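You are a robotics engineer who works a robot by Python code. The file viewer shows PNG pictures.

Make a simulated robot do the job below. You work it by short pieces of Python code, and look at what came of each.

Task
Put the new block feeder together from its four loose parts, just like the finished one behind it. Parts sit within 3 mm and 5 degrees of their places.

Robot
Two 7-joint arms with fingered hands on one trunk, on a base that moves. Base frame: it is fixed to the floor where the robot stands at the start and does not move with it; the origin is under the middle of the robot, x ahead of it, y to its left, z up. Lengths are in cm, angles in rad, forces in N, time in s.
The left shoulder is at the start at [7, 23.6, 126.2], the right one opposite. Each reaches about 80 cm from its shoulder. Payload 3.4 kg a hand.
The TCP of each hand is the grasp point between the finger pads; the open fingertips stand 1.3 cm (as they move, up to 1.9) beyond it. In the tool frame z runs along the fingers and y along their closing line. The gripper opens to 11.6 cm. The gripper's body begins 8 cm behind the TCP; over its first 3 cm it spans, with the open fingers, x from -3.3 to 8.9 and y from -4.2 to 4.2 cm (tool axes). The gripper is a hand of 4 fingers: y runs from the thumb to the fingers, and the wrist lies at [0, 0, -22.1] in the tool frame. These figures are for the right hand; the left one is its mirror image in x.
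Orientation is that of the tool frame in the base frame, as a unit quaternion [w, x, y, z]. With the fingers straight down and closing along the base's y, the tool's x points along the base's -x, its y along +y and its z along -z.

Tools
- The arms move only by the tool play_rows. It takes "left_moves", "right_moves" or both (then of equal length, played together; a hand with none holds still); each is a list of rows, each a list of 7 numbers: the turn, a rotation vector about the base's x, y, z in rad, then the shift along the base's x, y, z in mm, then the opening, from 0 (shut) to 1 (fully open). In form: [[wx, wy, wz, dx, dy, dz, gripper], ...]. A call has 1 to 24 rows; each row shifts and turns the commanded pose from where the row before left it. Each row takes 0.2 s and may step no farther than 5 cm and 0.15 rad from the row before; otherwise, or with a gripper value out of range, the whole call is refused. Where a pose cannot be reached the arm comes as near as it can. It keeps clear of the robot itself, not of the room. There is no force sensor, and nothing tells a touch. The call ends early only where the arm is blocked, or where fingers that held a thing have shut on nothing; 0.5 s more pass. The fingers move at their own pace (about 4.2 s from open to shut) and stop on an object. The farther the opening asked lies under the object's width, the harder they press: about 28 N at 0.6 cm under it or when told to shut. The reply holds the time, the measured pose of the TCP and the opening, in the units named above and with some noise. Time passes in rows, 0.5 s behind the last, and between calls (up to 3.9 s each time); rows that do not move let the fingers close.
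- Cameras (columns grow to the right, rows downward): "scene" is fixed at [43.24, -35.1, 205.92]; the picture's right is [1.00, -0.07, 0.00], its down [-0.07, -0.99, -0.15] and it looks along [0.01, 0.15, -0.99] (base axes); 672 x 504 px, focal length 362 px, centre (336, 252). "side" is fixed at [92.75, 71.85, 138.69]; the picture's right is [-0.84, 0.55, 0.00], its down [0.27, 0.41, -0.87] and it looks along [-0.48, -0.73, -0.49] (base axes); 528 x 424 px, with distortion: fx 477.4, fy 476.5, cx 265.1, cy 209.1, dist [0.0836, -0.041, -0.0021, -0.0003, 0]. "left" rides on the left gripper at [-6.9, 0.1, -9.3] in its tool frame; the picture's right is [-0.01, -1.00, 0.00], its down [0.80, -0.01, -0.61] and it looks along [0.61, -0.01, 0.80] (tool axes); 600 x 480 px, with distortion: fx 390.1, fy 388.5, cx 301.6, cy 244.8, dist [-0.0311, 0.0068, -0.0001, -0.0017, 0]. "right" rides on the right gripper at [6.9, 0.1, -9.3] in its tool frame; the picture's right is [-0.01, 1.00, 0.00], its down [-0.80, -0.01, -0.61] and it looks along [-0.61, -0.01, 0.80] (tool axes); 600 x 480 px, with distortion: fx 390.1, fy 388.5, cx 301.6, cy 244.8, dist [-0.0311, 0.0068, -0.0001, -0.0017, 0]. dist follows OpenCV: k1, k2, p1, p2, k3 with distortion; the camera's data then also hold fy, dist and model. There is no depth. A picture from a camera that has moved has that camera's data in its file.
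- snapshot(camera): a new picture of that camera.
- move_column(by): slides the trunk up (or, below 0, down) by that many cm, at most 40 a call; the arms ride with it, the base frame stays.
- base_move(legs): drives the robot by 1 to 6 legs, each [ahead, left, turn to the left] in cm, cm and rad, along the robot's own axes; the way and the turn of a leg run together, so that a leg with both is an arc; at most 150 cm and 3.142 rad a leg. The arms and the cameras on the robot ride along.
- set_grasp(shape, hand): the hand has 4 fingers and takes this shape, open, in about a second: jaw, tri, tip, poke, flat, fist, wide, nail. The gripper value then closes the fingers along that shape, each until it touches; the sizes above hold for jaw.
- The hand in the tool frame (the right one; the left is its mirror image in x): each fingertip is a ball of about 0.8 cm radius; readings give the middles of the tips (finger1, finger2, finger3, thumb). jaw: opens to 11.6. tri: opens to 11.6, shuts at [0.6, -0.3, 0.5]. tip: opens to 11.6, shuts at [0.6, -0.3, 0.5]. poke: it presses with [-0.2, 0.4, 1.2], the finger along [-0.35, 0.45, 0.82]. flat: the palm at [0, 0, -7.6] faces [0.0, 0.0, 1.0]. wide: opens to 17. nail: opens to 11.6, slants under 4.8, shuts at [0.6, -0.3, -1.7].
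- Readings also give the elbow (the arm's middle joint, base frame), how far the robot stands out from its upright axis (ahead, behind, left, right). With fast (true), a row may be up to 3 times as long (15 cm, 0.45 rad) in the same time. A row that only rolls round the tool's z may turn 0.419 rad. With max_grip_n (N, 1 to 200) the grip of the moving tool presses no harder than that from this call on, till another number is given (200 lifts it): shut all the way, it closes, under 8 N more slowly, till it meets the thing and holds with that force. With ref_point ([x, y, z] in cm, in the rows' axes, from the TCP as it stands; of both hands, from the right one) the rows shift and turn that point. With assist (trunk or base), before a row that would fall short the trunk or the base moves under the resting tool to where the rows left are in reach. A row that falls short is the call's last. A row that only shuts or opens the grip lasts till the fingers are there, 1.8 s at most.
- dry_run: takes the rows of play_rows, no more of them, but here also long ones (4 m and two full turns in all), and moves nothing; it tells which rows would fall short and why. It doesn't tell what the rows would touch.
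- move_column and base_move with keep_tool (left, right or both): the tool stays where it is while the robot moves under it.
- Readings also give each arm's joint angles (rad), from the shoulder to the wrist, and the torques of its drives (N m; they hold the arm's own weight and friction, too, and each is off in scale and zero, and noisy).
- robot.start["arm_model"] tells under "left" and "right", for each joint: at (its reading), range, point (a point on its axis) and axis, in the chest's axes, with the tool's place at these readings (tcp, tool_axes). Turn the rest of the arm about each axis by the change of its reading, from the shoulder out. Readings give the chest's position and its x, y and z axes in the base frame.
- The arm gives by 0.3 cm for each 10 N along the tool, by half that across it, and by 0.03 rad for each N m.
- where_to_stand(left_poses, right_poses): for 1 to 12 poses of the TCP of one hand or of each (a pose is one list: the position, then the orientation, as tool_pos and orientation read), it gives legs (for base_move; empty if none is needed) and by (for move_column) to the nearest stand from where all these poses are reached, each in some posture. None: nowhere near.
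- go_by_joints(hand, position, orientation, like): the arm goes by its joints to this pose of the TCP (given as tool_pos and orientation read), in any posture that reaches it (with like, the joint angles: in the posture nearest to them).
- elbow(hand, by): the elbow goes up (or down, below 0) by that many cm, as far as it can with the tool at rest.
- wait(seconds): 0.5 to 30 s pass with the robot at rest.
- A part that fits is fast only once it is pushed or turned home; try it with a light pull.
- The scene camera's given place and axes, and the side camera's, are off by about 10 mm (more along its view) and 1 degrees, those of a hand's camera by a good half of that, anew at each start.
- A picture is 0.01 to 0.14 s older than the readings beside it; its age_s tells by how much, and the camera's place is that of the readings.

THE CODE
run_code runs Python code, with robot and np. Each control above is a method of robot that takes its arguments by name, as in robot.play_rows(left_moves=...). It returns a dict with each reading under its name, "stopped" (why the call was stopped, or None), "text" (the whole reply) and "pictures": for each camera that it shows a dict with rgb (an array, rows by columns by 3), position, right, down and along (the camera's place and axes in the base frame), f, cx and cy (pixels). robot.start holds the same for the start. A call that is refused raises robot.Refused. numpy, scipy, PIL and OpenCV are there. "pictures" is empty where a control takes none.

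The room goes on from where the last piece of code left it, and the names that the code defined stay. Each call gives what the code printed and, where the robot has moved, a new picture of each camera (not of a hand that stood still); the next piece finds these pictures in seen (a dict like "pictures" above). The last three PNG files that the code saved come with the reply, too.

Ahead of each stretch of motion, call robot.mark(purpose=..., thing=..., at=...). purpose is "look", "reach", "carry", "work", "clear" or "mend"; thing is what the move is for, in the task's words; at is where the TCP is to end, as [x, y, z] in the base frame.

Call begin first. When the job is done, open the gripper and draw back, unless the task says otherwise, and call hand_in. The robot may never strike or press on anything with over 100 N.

Request:
begin()

```text
The code runs in /workdir/runs/start0.
time_s: 0.0
left_tool_pos: [45.32, 12.38, 115.91]
left_orientation: [-0.001, 0.0, 1.0, 0.0]
left_grip_width: 11.59
left_shape: jaw
left_fingertips: [[-1.86, 6.51, 0.51], [1.96, 6.59, 0.56], [1.93, -6.58, 0.47], [-1.9, -6.6, 0.48]]
left_joint angles: [1.796, 0.649, -1.477, 1.745, -1.353, 1.763, -0.445]
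left_joint torques: [8.65, 0.49, 6.31, 0.27, -0.08, 0.1, -0.09]
left_elbow: [30.15, 38.13, 131.85]
right_tool_pos: [36.42, -19.09, 117.09]
right_orientation: [-0.001, 0.0, 1.0, 0.0]
right_grip_width: 11.58
right_shape: jaw
right_fingertips: [[1.86, 6.56, 0.5], [-1.87, 6.55, 0.49], [-1.97, -6.58, 0.55], [1.83, -6.59, 0.51]]
right_joint angles: [-0.211, 2.512, 0.522, 2.166, -0.703, 1.204, 2.361]
right_joint torques: [6.9, 2.02, 3.62, -3.59, 0.03, -0.02, 0.01]
right_elbow: [14.61, -38.52, 148.06]
trunk travel left (down, up): [-76.8, 17.2]
robot x, y, heading: [-0.04, -0.27, 0.001]
stands out: [55.0, 26.3, 44.4, 45.9]
chest position: [0.34, 0.02, 126.12]
chest axes: [[1.0, 0.0, -0.0024], [0.0, 1.0, 0.0002], [0.0024, -0.0002, 1.0]]
at 0 s; pictures: scene, right, left, side
```

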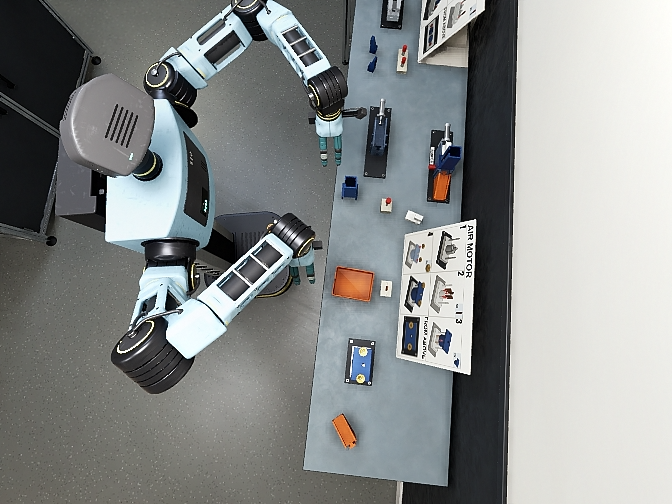

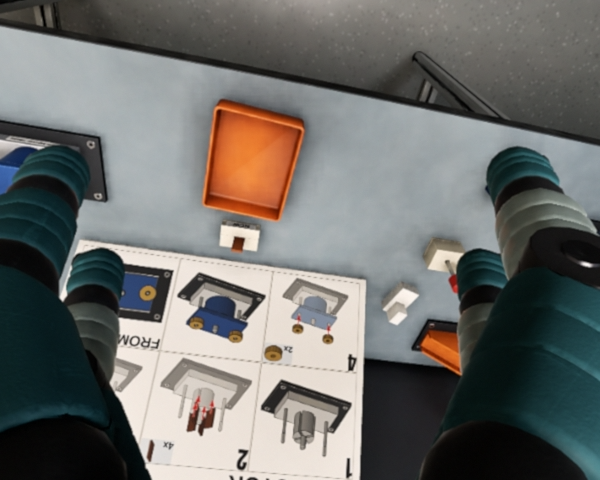

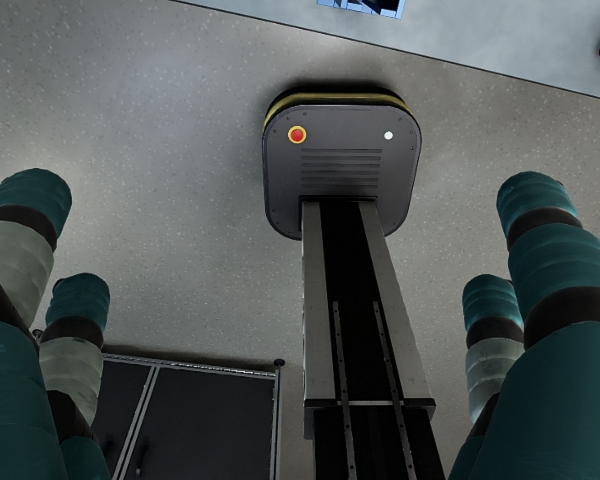

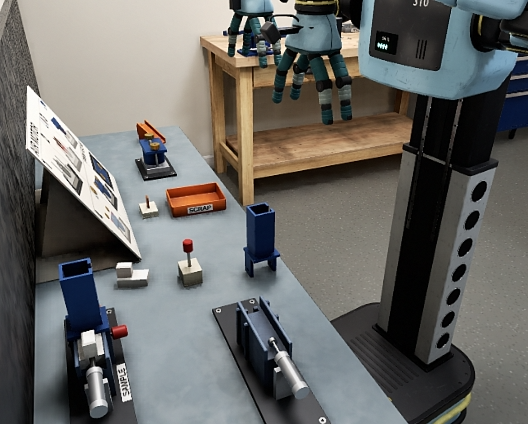

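```python
from PIL import Image
import cv2, os
print(robot.start.keys())
P=robot.start['pictures']
for k,v in P.items():
    print(k,{a:(b if a!='rgb' else b.shape) for a,b in v.items()})
def crop(p,box,s,name):
    im=Image.fromarray(p['rgb'] if isinstance(p,dict) else p).crop(box)
    im=im.resize((im.width*s,im.height*s),Image.LANCZOS); im.save(name)
crop(P['scene'],(330,0,490,240),5,'a.png')
crop(P['side'],(30,180,340,424),4,'b.png')
print(robot.start['arm_model'])
```

```text
dict_keys(['stopped', 'text', 'time_s', 'left_tool_pos', 'left_orientation', 'left_grip_width', 'left_shape', 'left_fingertips', 'left_joint angles', 'left_joint torques', 'left_elbow', 'right_tool_pos', 'right_orientation', 'right_grip_width', 'right_shape', 'right_fingertips', 'right_joint angles', 'right_joint torques', 'right_elbow', 'trunk travel left (down, up)', 'robot x, y, heading', 'stands out', 'chest position', 'chest axes', 'pictures', 'arm_model'])
scene {'position': array([ 43.24, -35.1 , 205.92]), 'right': array([ 0.9977, -0.0679,  0.    ]), 'down': array([-0.0672, -0.9868, -0.1471]), 'along': array([ 0.01  ,  0.1468, -0.9891]), 'f': 361.6, 'cx': 336.0, 'cy': 252.0, 'age_s': 0.052, 'rgb': (504, 672, 3)}
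right {'position': array([ 29.39, -19.11, 126.32]), 'right': array([0.0081, 1.    , 0.0016]), 'down': array([ 0.7943, -0.0074,  0.6075]), 'along': array([ 0.6075, -0.0038, -0.7944]), 'f': 390.1, 'cx': 301.6, 'cy': 244.8, 'fy': 388.5, 'dist': array([-0.0311,  0.0068, -0.0001, -0.0017,  0.    ]), 'model': 'radial', 'age_s': 0.048, 'rgb': (480, 600, 3)}
left {'position': array([ 52.36,  12.17, 125.18]), 'right': array([ 0.0099, -1.    , -0.    ]), 'down': array([-0.7943, -0.0079,  0.6076]), 'along': array([-0.6076, -0.006 , -0.7943]), 'f': 390.1, 'cx': 301.6, 'cy': 244.8, 'fy': 388.5, 'dist': array([-0.0311,  0.0068, -0.0001, -0.0017,  0.    ]), 'model': 'radial', 'age_s': 0.039, 'rgb': (480, 600, 3)}
side {'position': array([ 92.75,  71.85, 138.69]), 'right': array([-0.8363,  0.5482,  0.    ]), 'down': array([ 0.2706,  0.4128, -0.8697]), 'along': array([-0.4768, -0.7273, -0.4936]), 'f': 477.4, 'cx': 265.1, 'cy': 209.1, 'fy': 476.5, 'dist': array([ 0.0836, -0.041 , -0.0021, -0.0003,  0.    ]), 'model': 'radial', 'age_s': 0.02, 'rgb': (424, 528, 3)}
{'left': {'at': [1.79559, 0.64996, -1.47602, 1.74603, -1.35193, 1.76331, -0.44436], 'range': [[-1.15192, 2.96706], [-0.40143, 2.56563], [-2.56563, 2.56563], [0.03491, 2.51327], [-2.86234, 2.86234], [-2.00713, 2.00713], [-3.00197, 3.00197]], 'point': [[6.69, 16.94, 0.02], [6.69, 23.63, 0.02], [13.06, 28.6, 1.49], [29.53, 37.91, 5.58], [36.1, 30.62, 8.08], [44.8, 12.34, 12.07], [44.82, 12.34, 6.57]], 'axis': [[0.0, -1.0, 0.0002], [-0.2253, 0.0002, 0.9743], [-0.7756, -0.6052, -0.1793], [0.2801, -0.0755, -0.957], [-0.4218, 0.8858, -0.1934], [0.9026, 0.4305, 0.0034], [-0.004, 0.0003, 1.0]], 'slides': [False, False, False, False, False, False, False], 'tcp': [44.89, 12.33, -10.07], 'tool_axes': [[-1.0, -0.0006, -0.004], [-0.0006, 1.0,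 -0.0004], [0.004, -0.0003, -1.0]]}, 'right': {'at': [-0.21118, 2.5117, 0.52203, 2.16665, -0.70302, 1.2048, 2.36126], 'range': [[-1.15192, 2.96706], [-0.40143, 2.56563], [-2.56563, 2.56563], [0.03491, 2.51327], [-2.86234, 2.86234], [-2.00713, 2.00713], [-3.00197, 3.00197]], 'point': [[6.69, -16.9, 0.03], [6.69, -23.59, 0.03], [8.07, -28.42, 6.52], [13.88, -38.54, 21.96], [22.13, -32.84, 20.57], [35.72, -19.13, 13.25], [35.74, -19.13, 7.75]], 'axis': [[0.0, -1.0, 0.0002], [-0.9783, 0.0, 0.2073], [0.1675, -0.5889, 0.7906], [-0.382, 0.7006, 0.6027], [0.6583, 0.664, -0.3546], [-0.7108, 0.7034, -0.0023], [0.0041, 0.0009, -1.0]], 'slides': [False, False, False, False, False, False, False], 'tcp': [35.81, -19.11, -8.89], 'tool_axes': [[-1.0, -0.0002, -0.0041], [-0.0002, 1.0, 0.0009], [0.0041, 0.0009, -1.0]]}}
at 0 s; pictures: a.png, b.png
```

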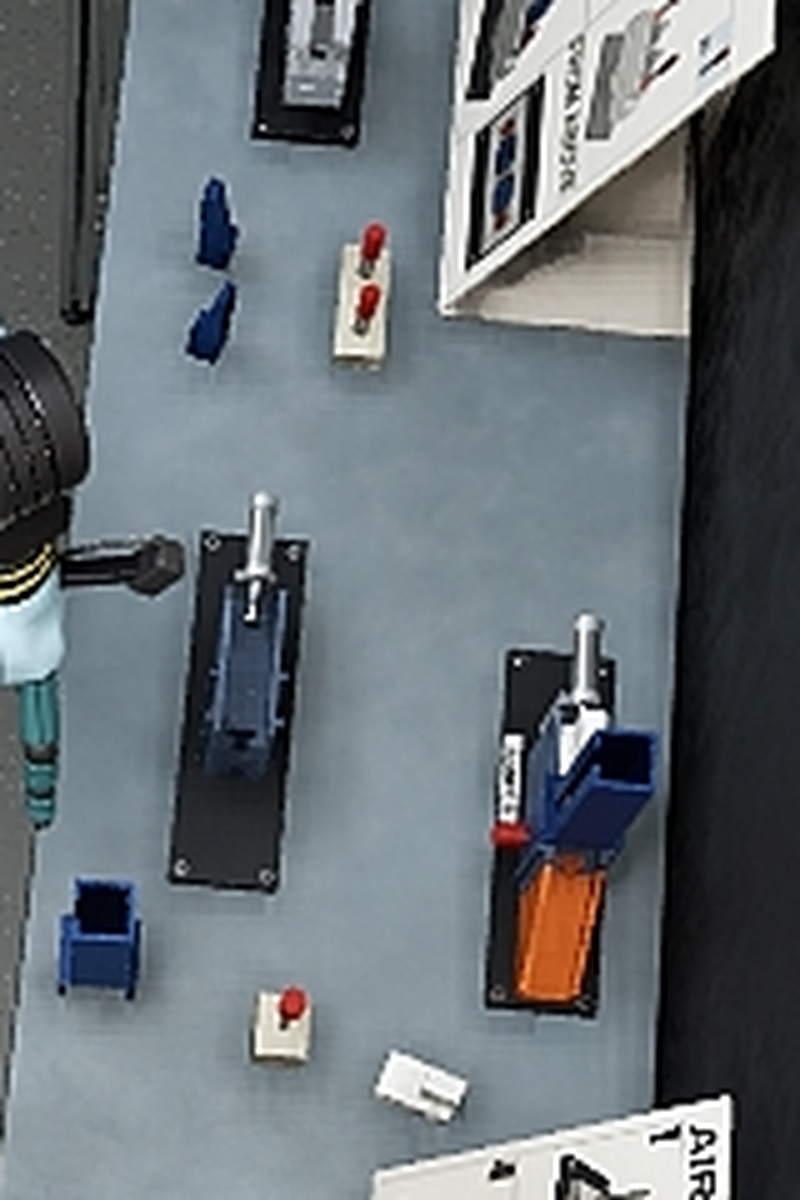

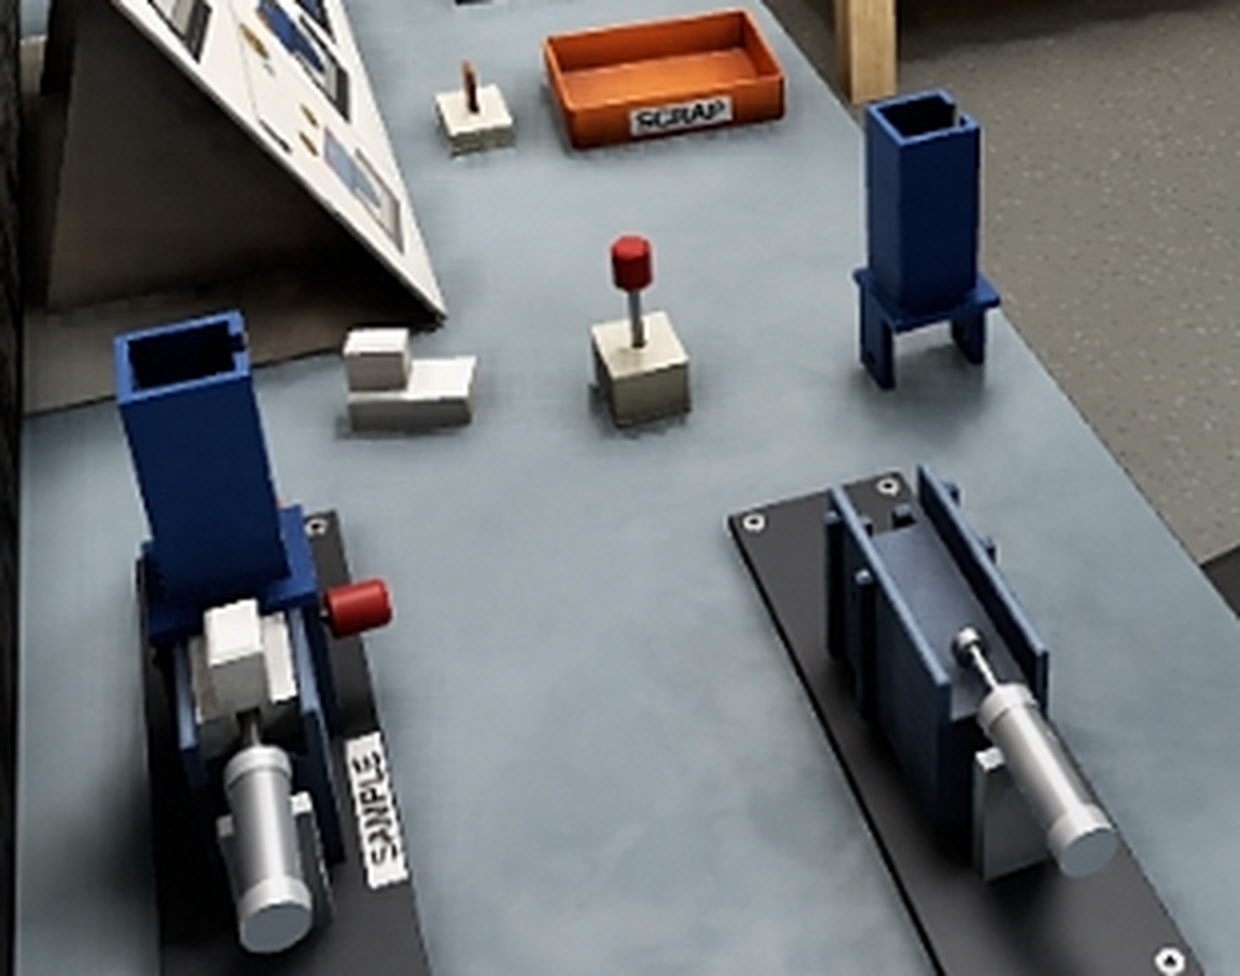

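```python
def snap(cam,n=6):
    ims=[];ps=[]
    for i in range(n):
        r=robot.snapshot(camera=cam)
        p=r['pictures'][cam]; ims.append(p['rgb'].astype(float)); ps.append(p)
    q=dict(ps[-1]); q['rgb']=np.clip(np.mean(ims,0)+.5,0,255).astype(np.uint8); q['f32']=np.mean(ims,0)
    for k in ['position','right','down','along']:
        q[k]=np.mean([p[k] for p in ps],0)
    return q
r=robot.snapshot(camera='scene'); print(r['text'])
S0={c:snap(c,10) for c in ['scene','side','left','right']}
print(robot.snapshot(camera='scene')['text'])
def crop(p,box,s,name,gamma=1.0,grid=0):
    a=p['rgb'] if isinstance(p,dict) else p
    if isinstance(p,dict) and 'f32' in p: a=p['f32']
    a=a[box[1]:box[3],box[0]:box[2]].astype(np.float32)
    a=cv2.resize(a,None,fx=s,fy=s,interpolation=cv2.INTER_CUBIC)
    a=(255*(np.clip(a,0,255)/255)**gamma).astype(np.uint8).copy()
    if grid:
        for u in range((box[0]//grid+1)*grid,box[2],grid):
            x=int((u-box[0]+.5)*s); cv2.line(a,(x,0),(x,8),(255,255,0),1); cv2.putText(a,str(u),(x-12,20),0,.4,(255,255,0),1)
        for v in range((box[1]//grid+1)*grid,box[3],grid):
            y=int((v-box[1]+.5)*s); cv2.line(a,(0,y),(8,y),(255,255,0),1); cv2.putText(a,str(v),(10,y+4),0,.4,(255,255,0),1)
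    if name: Image.fromarray(a).save(name)
    return a
crop(S0['scene'],(335,85,475,235),8,'a.png',.7,10)
crop(S0['side'],(45,245,165,424),7,'b.png',.6,10)
crop(S0['side'],(200,280,335,424),8,'c.png',.6,10)
```

```text
taken
taken
at 0 s; pictures: a.png, b.png, c.png
```

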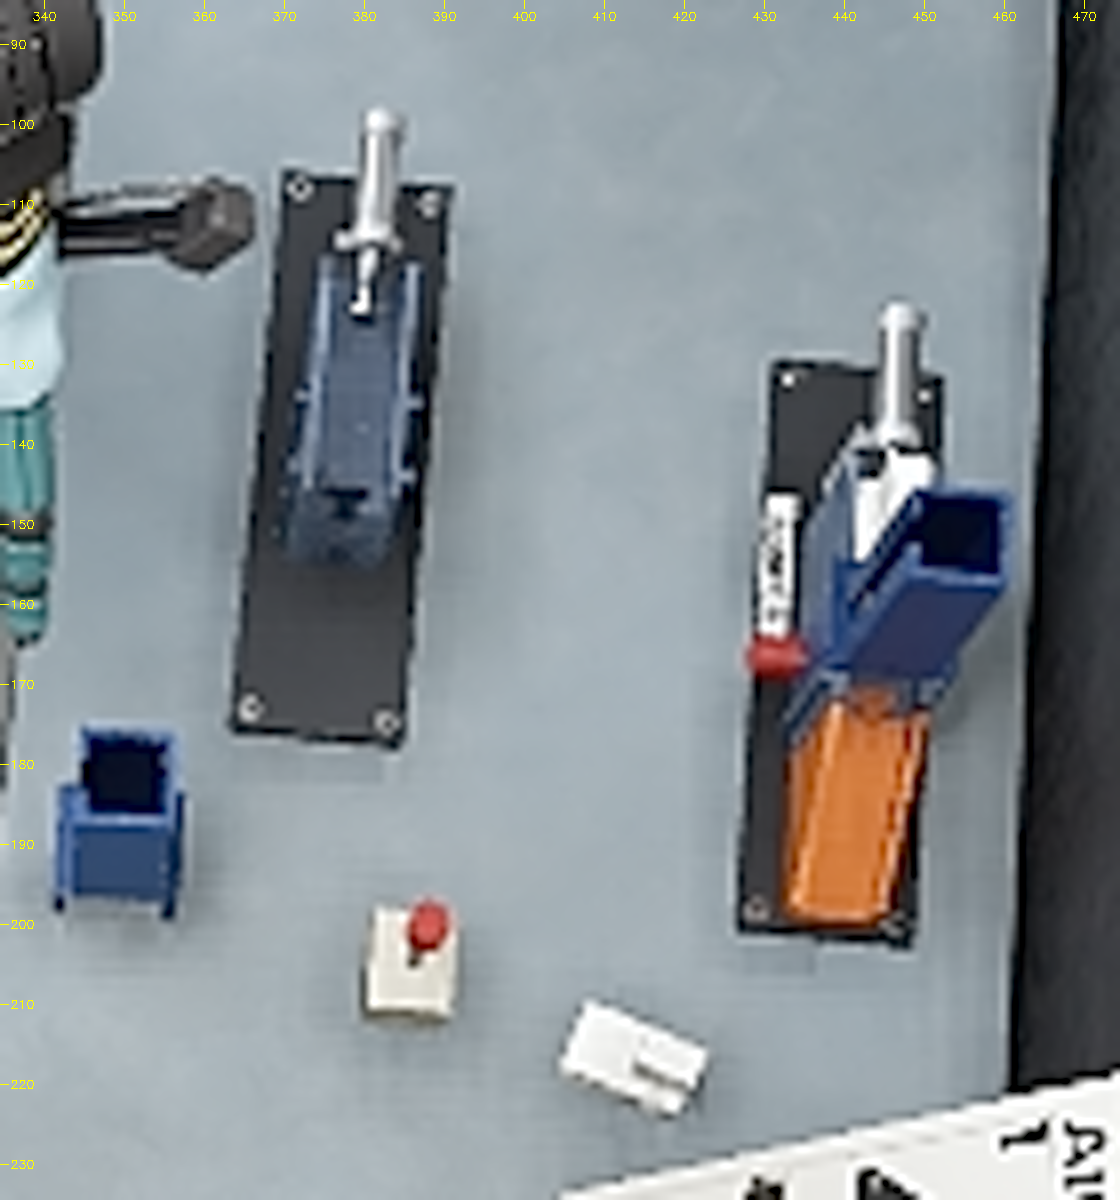

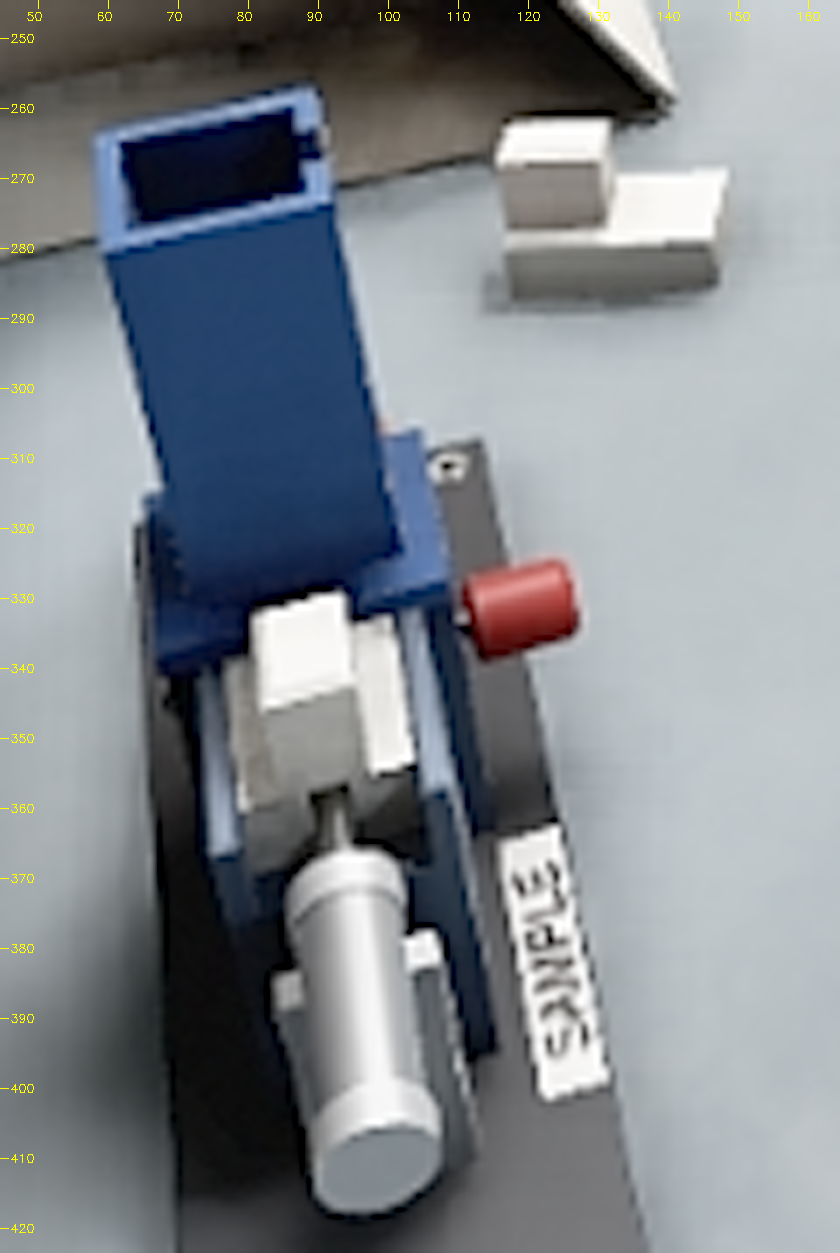

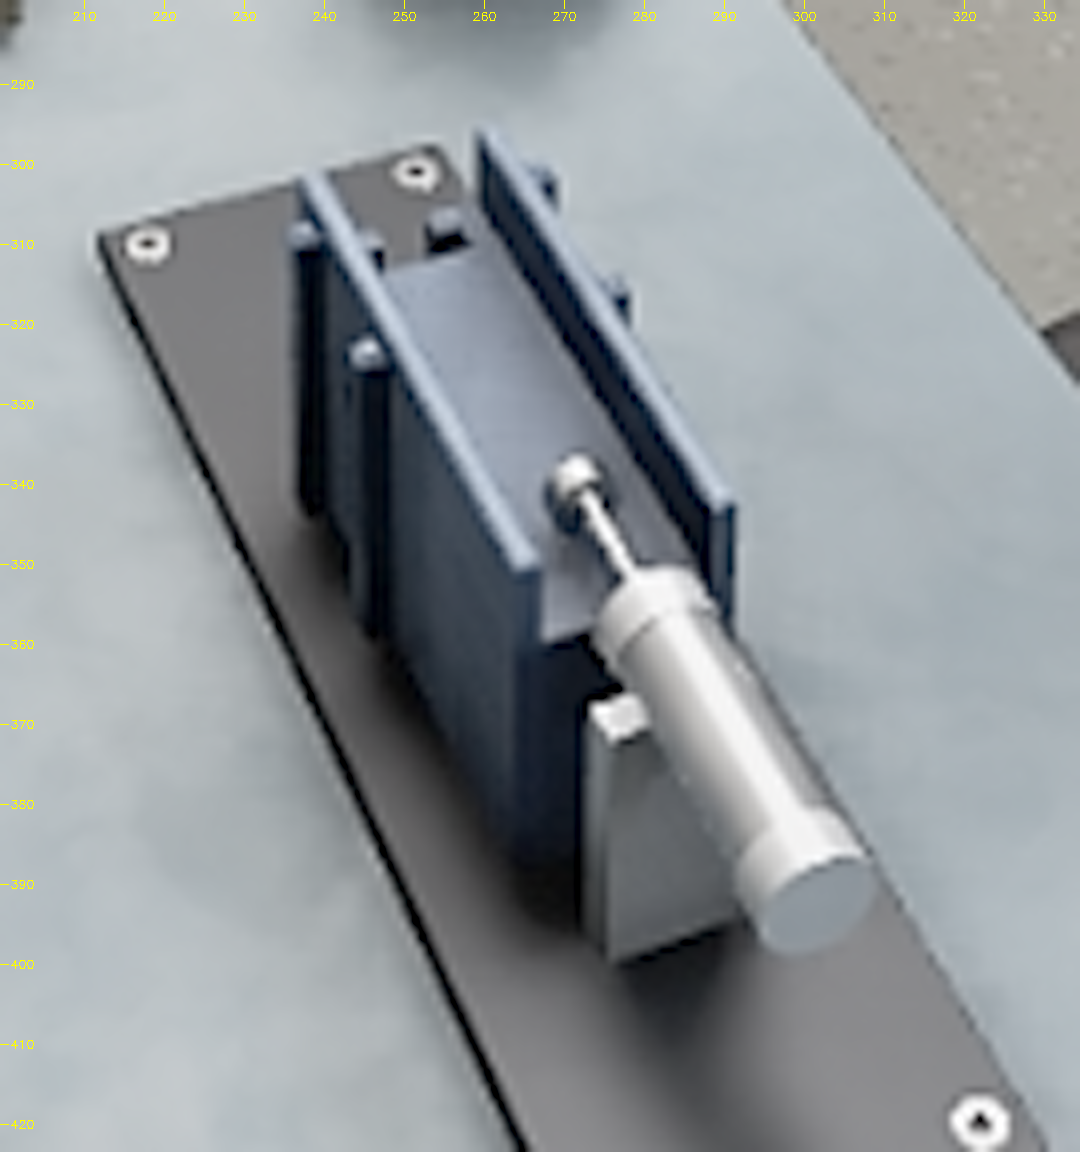

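```python
a=crop(S0['scene'],(320,400,380,460),10,None,.8,10)
b=crop(S0['side'],(120,110,180,170),10,None,.8,10)
Image.fromarray(np.hstack([a,b])).save('a.png')
crop(S0['side'],(165,195,295,295),9,'b.png',.6,10)
crop(S0['right'],(365,220,495,390),7,'c.png',.8,10)
```

```text
at 0 s; pictures: a.png, b.png, c.png
```

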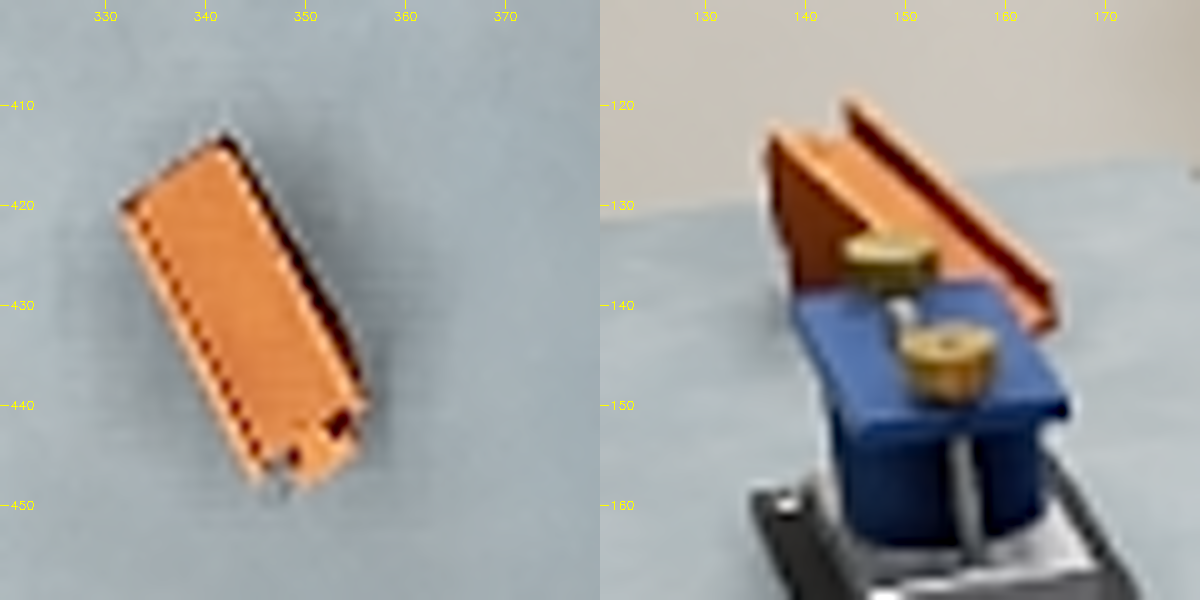

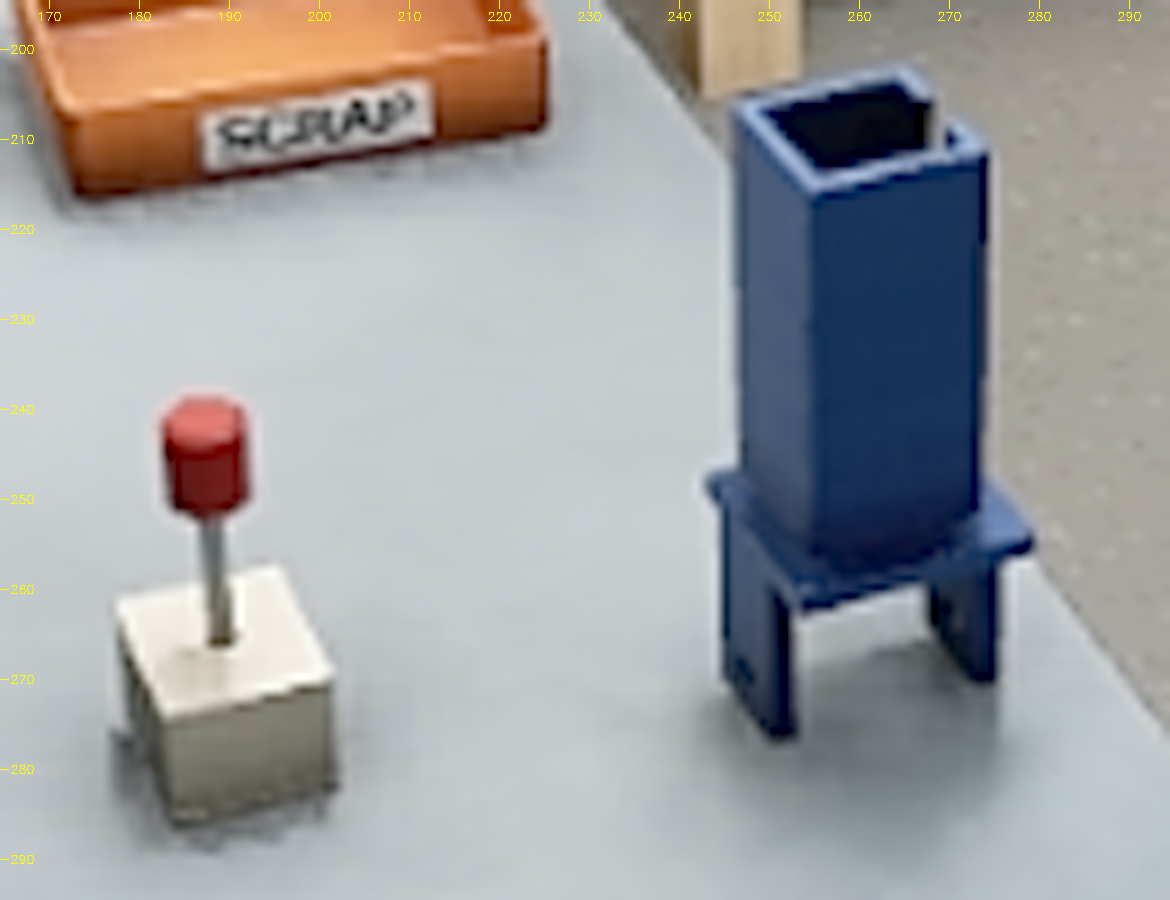

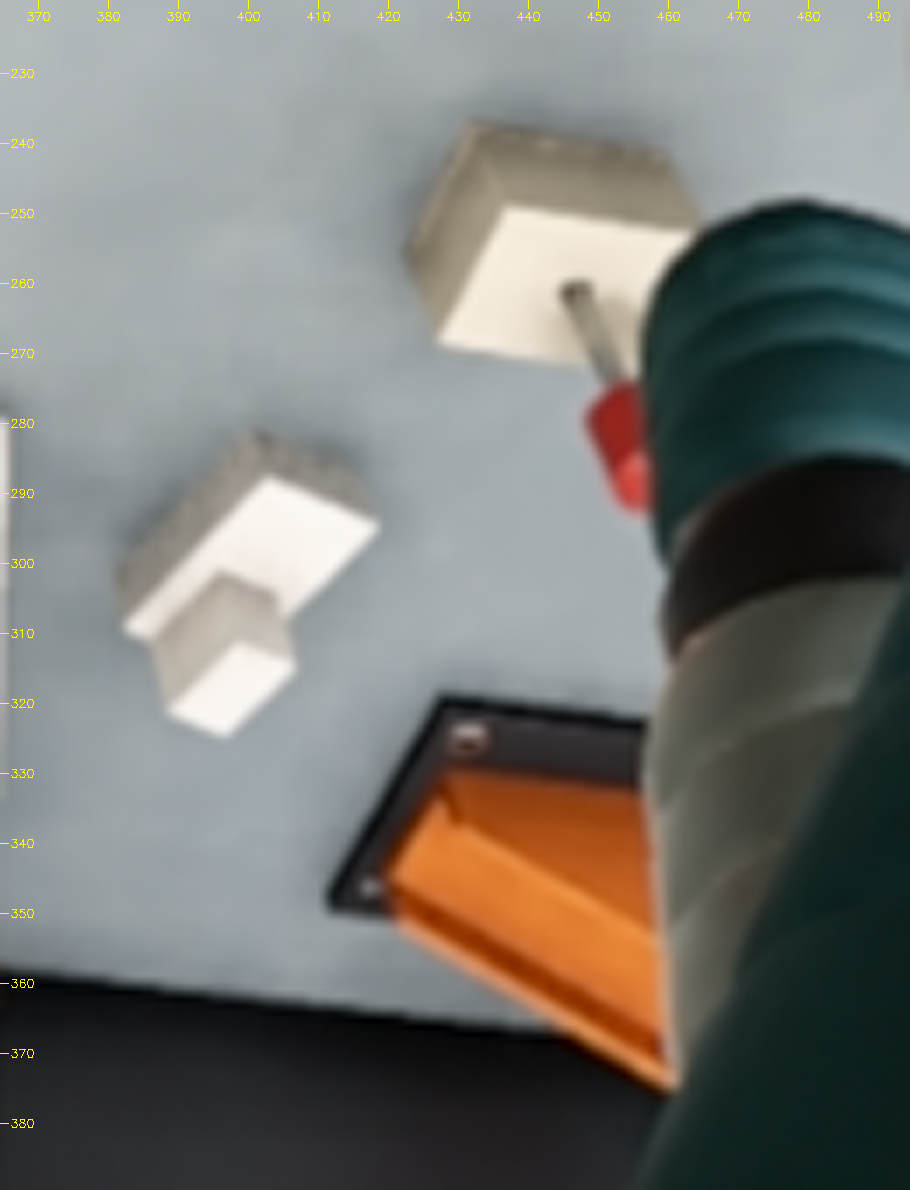

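```python
from scipy.spatial.transform import Rotation as Rot
from scipy.optimize import least_squares
np.set_printoptions(precision=3,suppress=True,linewidth=150)
def camR(p):
    R=np.array([p['right'],p['down'],p['along']],float)
    u,s,vt=np.linalg.svd(R); return u@vt
def K(p): return np.array([[p['f'],0,p['cx']],[0,p.get('fy',p['f']),p['cy']],[0,0,1.]])
def D(p): return np.array(p.get('dist',np.zeros(5)),float)
PO=0.5  # pixel index -> continuous
def proj(p,X):
    X=np.atleast_2d(np.array(X,float)); c=(X-p['position'])@camR(p).T
    x=c[:,0]/c[:,2]; y=c[:,1]/c[:,2]; k1,k2,p1,p2,k3=D(p); r2=x*x+y*y
    f=1+k1*r2+k2*r2**2+k3*r2**3
    xd=x*f+2*p1*x*y+p2*(r2+2*x*x); yd=y*f+p1*(r2+2*y*y)+2*p2*x*y
    k=K(p); return np.stack([k[0,0]*xd+k[0,2]-PO,k[1,1]*yd+k[1,2]-PO],1)
def ray(p,uv):
    n=cv2.undistortPoints(np.array([[uv]],float)+PO,K(p),D(p))[0,0]
    d=np.array([n[0],n[1],1])@camR(p); return np.array(p['position'],float),d/np.linalg.norm(d)
def onz(p,uv,z):
    o,d=ray(p,uv); return o+d*(z-o[2])/d[2]
def tri(obs):
    A=np.zeros((3,3));b=np.zeros(3)
    for p,uv in obs:
        o,d=ray(p,uv); M=np.eye(3)-np.outer(d,d); A+=M;b+=M@o
    X=np.linalg.solve(A,b)
    X=least_squares(lambda X:np.concatenate([proj(p,X)[0]-uv for p,uv in obs]),X).x
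    return X,np.array([proj(p,X)[0]-uv for p,uv in obs]).ravel()
sc,sd,rt,lf=[S0[c] for c in ['scene','side','right','left']]
F={
'screwFL':[(sc,(365.7,173.1)),(sd,(251.4,300.9))],
'screwFR':[(sc,(382.7,174.6)),(sd,(218,310))],
'screwBL':[(sc,(371.9,108.0)),(sd,(322,419.7))],
'sscrew':[(sc,(429.1,198.1)),(sd,(108.5,311.1)),(rt,(431.5,325))],
'pinhole':[(sc,(386.2,204.7)),(sd,(189.2,265.7)),(rt,(446.8,261.2))],
'pintop':[(sc,(388.1,199.5)),(sd,(187.2,241.3))],
'hold1':[(sc,(380.5,210.2)),(sd,(195.5,257.5)),(rt,(436.8,249))],
'hold2':[(sc,(391,211)),(sd,(177.3,261.3)),(rt,(427.2,268.5))],
'push1':[(sc,(404.3,217.2)),(sd,(148.3,268.7)),(rt,(402.7,287.7))],
'push2':[(sc,(408.3,209.4)),(sd,(146.5,279)),(rt,(418.7,294.7))],
'magtop':[(sc,(356.3,175.8)),(sd,(255,216))],
'magtop2':[(sc,(344.5,175.6)),(sd,(274.5,211.3))],
'smagtop':[(sc,(461.2,146)),(sd,(59.5,280.5))],
'rodhead':[(sc,(379.6,122.8)),(sd,(271.5,340.5))],
'chuteA':[(sc,(356,440)),(sd,(136.5,123))],
'chuteB':[(sc,(345,447.7)),(sd,(144.3,119.7))],
}
for k,o in F.items(): print(k,*tri(o))
```

```text
screwFL [56.868 12.246 79.244] [-1.847 -0.814 -1.026  0.119]
screwFR [63.241 11.087 79.291] [-1.209 -0.47  -0.642  0.05 ]
screwBL [61.194 38.439 78.156] [-2.39  -1.247 -1.004  0.176]
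sscrew [80.31   2.611 81.714] [ 3.07  -6.786 -1.467 -2.202 -1.372 -3.851]
pinhole [64.267  1.019 84.069] [ 2.449 -8.081 -2.679 -2.347 -1.409 -3.566]
pintop [63.048 -0.887 87.646] [-1.003 -0.35  -0.596  0.03 ]
hold1 [62.096 -0.83  84.054] [ 2.4   -8.03  -2.899 -2.319 -1.356 -3.489]
hold2 [65.593 -1.517 84.101] [ 2.117 -7.619 -2.66  -2.297 -1.36  -3.429]
push1 [70.524 -4.02  82.802] [ 2.912 -6.796 -2.021 -2.328 -1.293 -3.544]
push2 [72.037 -1.251 82.754] [ 2.409 -6.891 -2.487 -2.442 -1.101 -3.828]
magtop [52.205  6.305 93.33 ] [-1.936 -0.899 -1.219  0.164]
magtop2 [48.208  6.779 93.294] [-2.506 -1.253 -1.627  0.258]
smagtop [87.159 12.019 97.099] [2.024 0.349 0.837 0.084]
rodhead [62.849 28.    85.637] [-1.085 -0.504 -0.504  0.067]
chuteA [ 46.06  -76.792  85.617] [-2.419 -0.648 -2.527 -0.01 ]
chuteB [ 42.571 -78.878  85.474] [-2.103 -0.592 -2.263  0.016]
at 0 s; pictures: none, as the robot has not moved
```

```python
crop(S0['scene'],(280,210,480,400),6,'a.png',.8,10)
crop(S0['right'],(0,80,380,300),3,'b.png',.8,20)
a=crop(S0['side'],(215,0,365,135),6,None,.7,10)
b=crop(S0['scene'],(300,85,375,175),9,None,.7,10)
Image.fromarray(np.hstack([a,b])).save('c.png')
```

```text
at 0 s; pictures: a.png, b.png, c.png
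```

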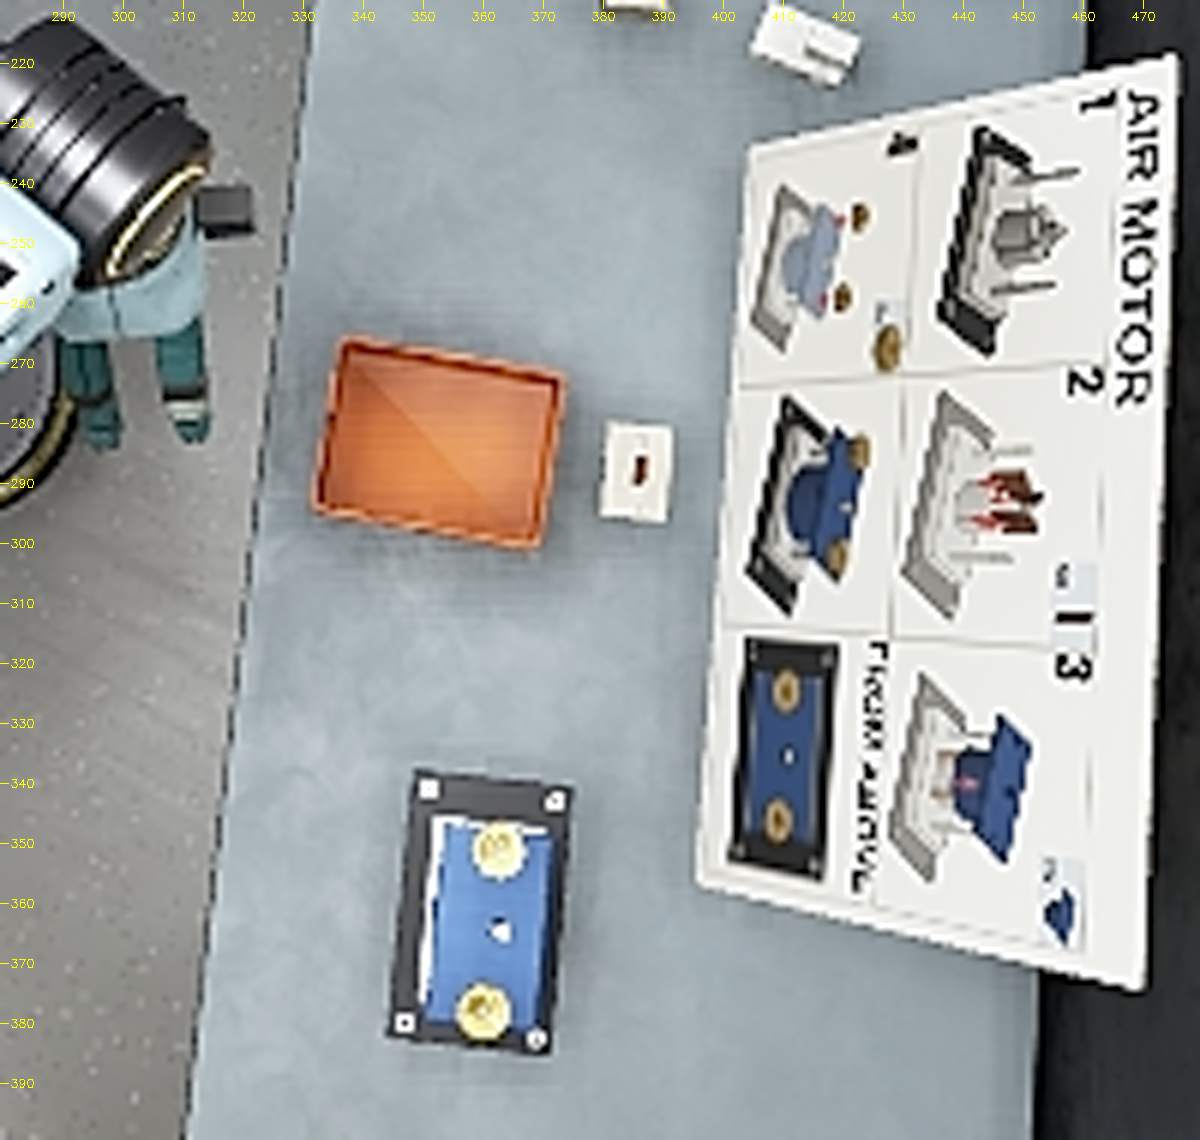

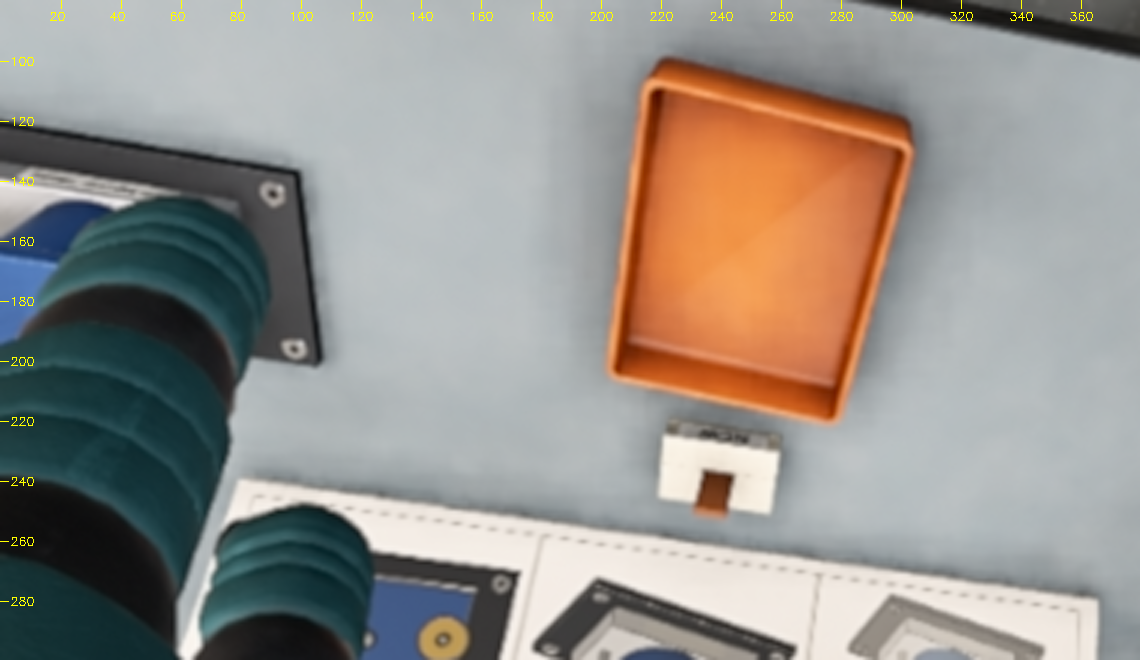

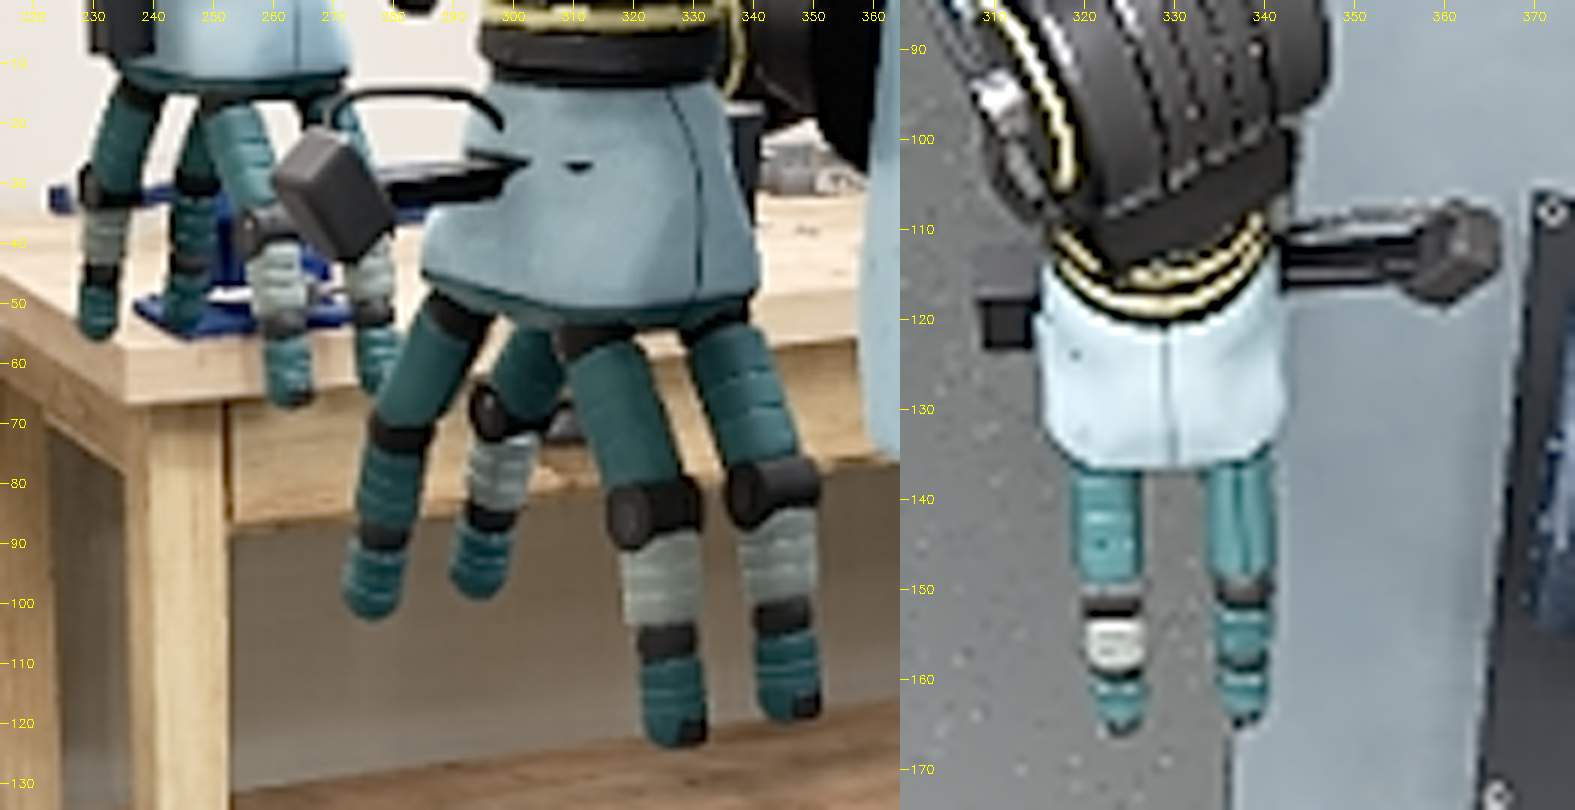

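```python
crop(S0['side'],(15,75,235,270),5,'a.png',.8,10)
crop(S0['left'],(300,0,420,40),8,'b.png',.8,10)
print(onz(lf,(340,88),10),onz(lf,(263,135),20),onz(lf,(422,140),20),onz(rt,(420,57),0))
```

```text
[20.767  0.721 10.   ] [10.472 22.404 20.   ] [  9.566 -22.508  20.   ] [55.236 16.646  0.   ]
at 0 s; pictures: a.png, b.png
```

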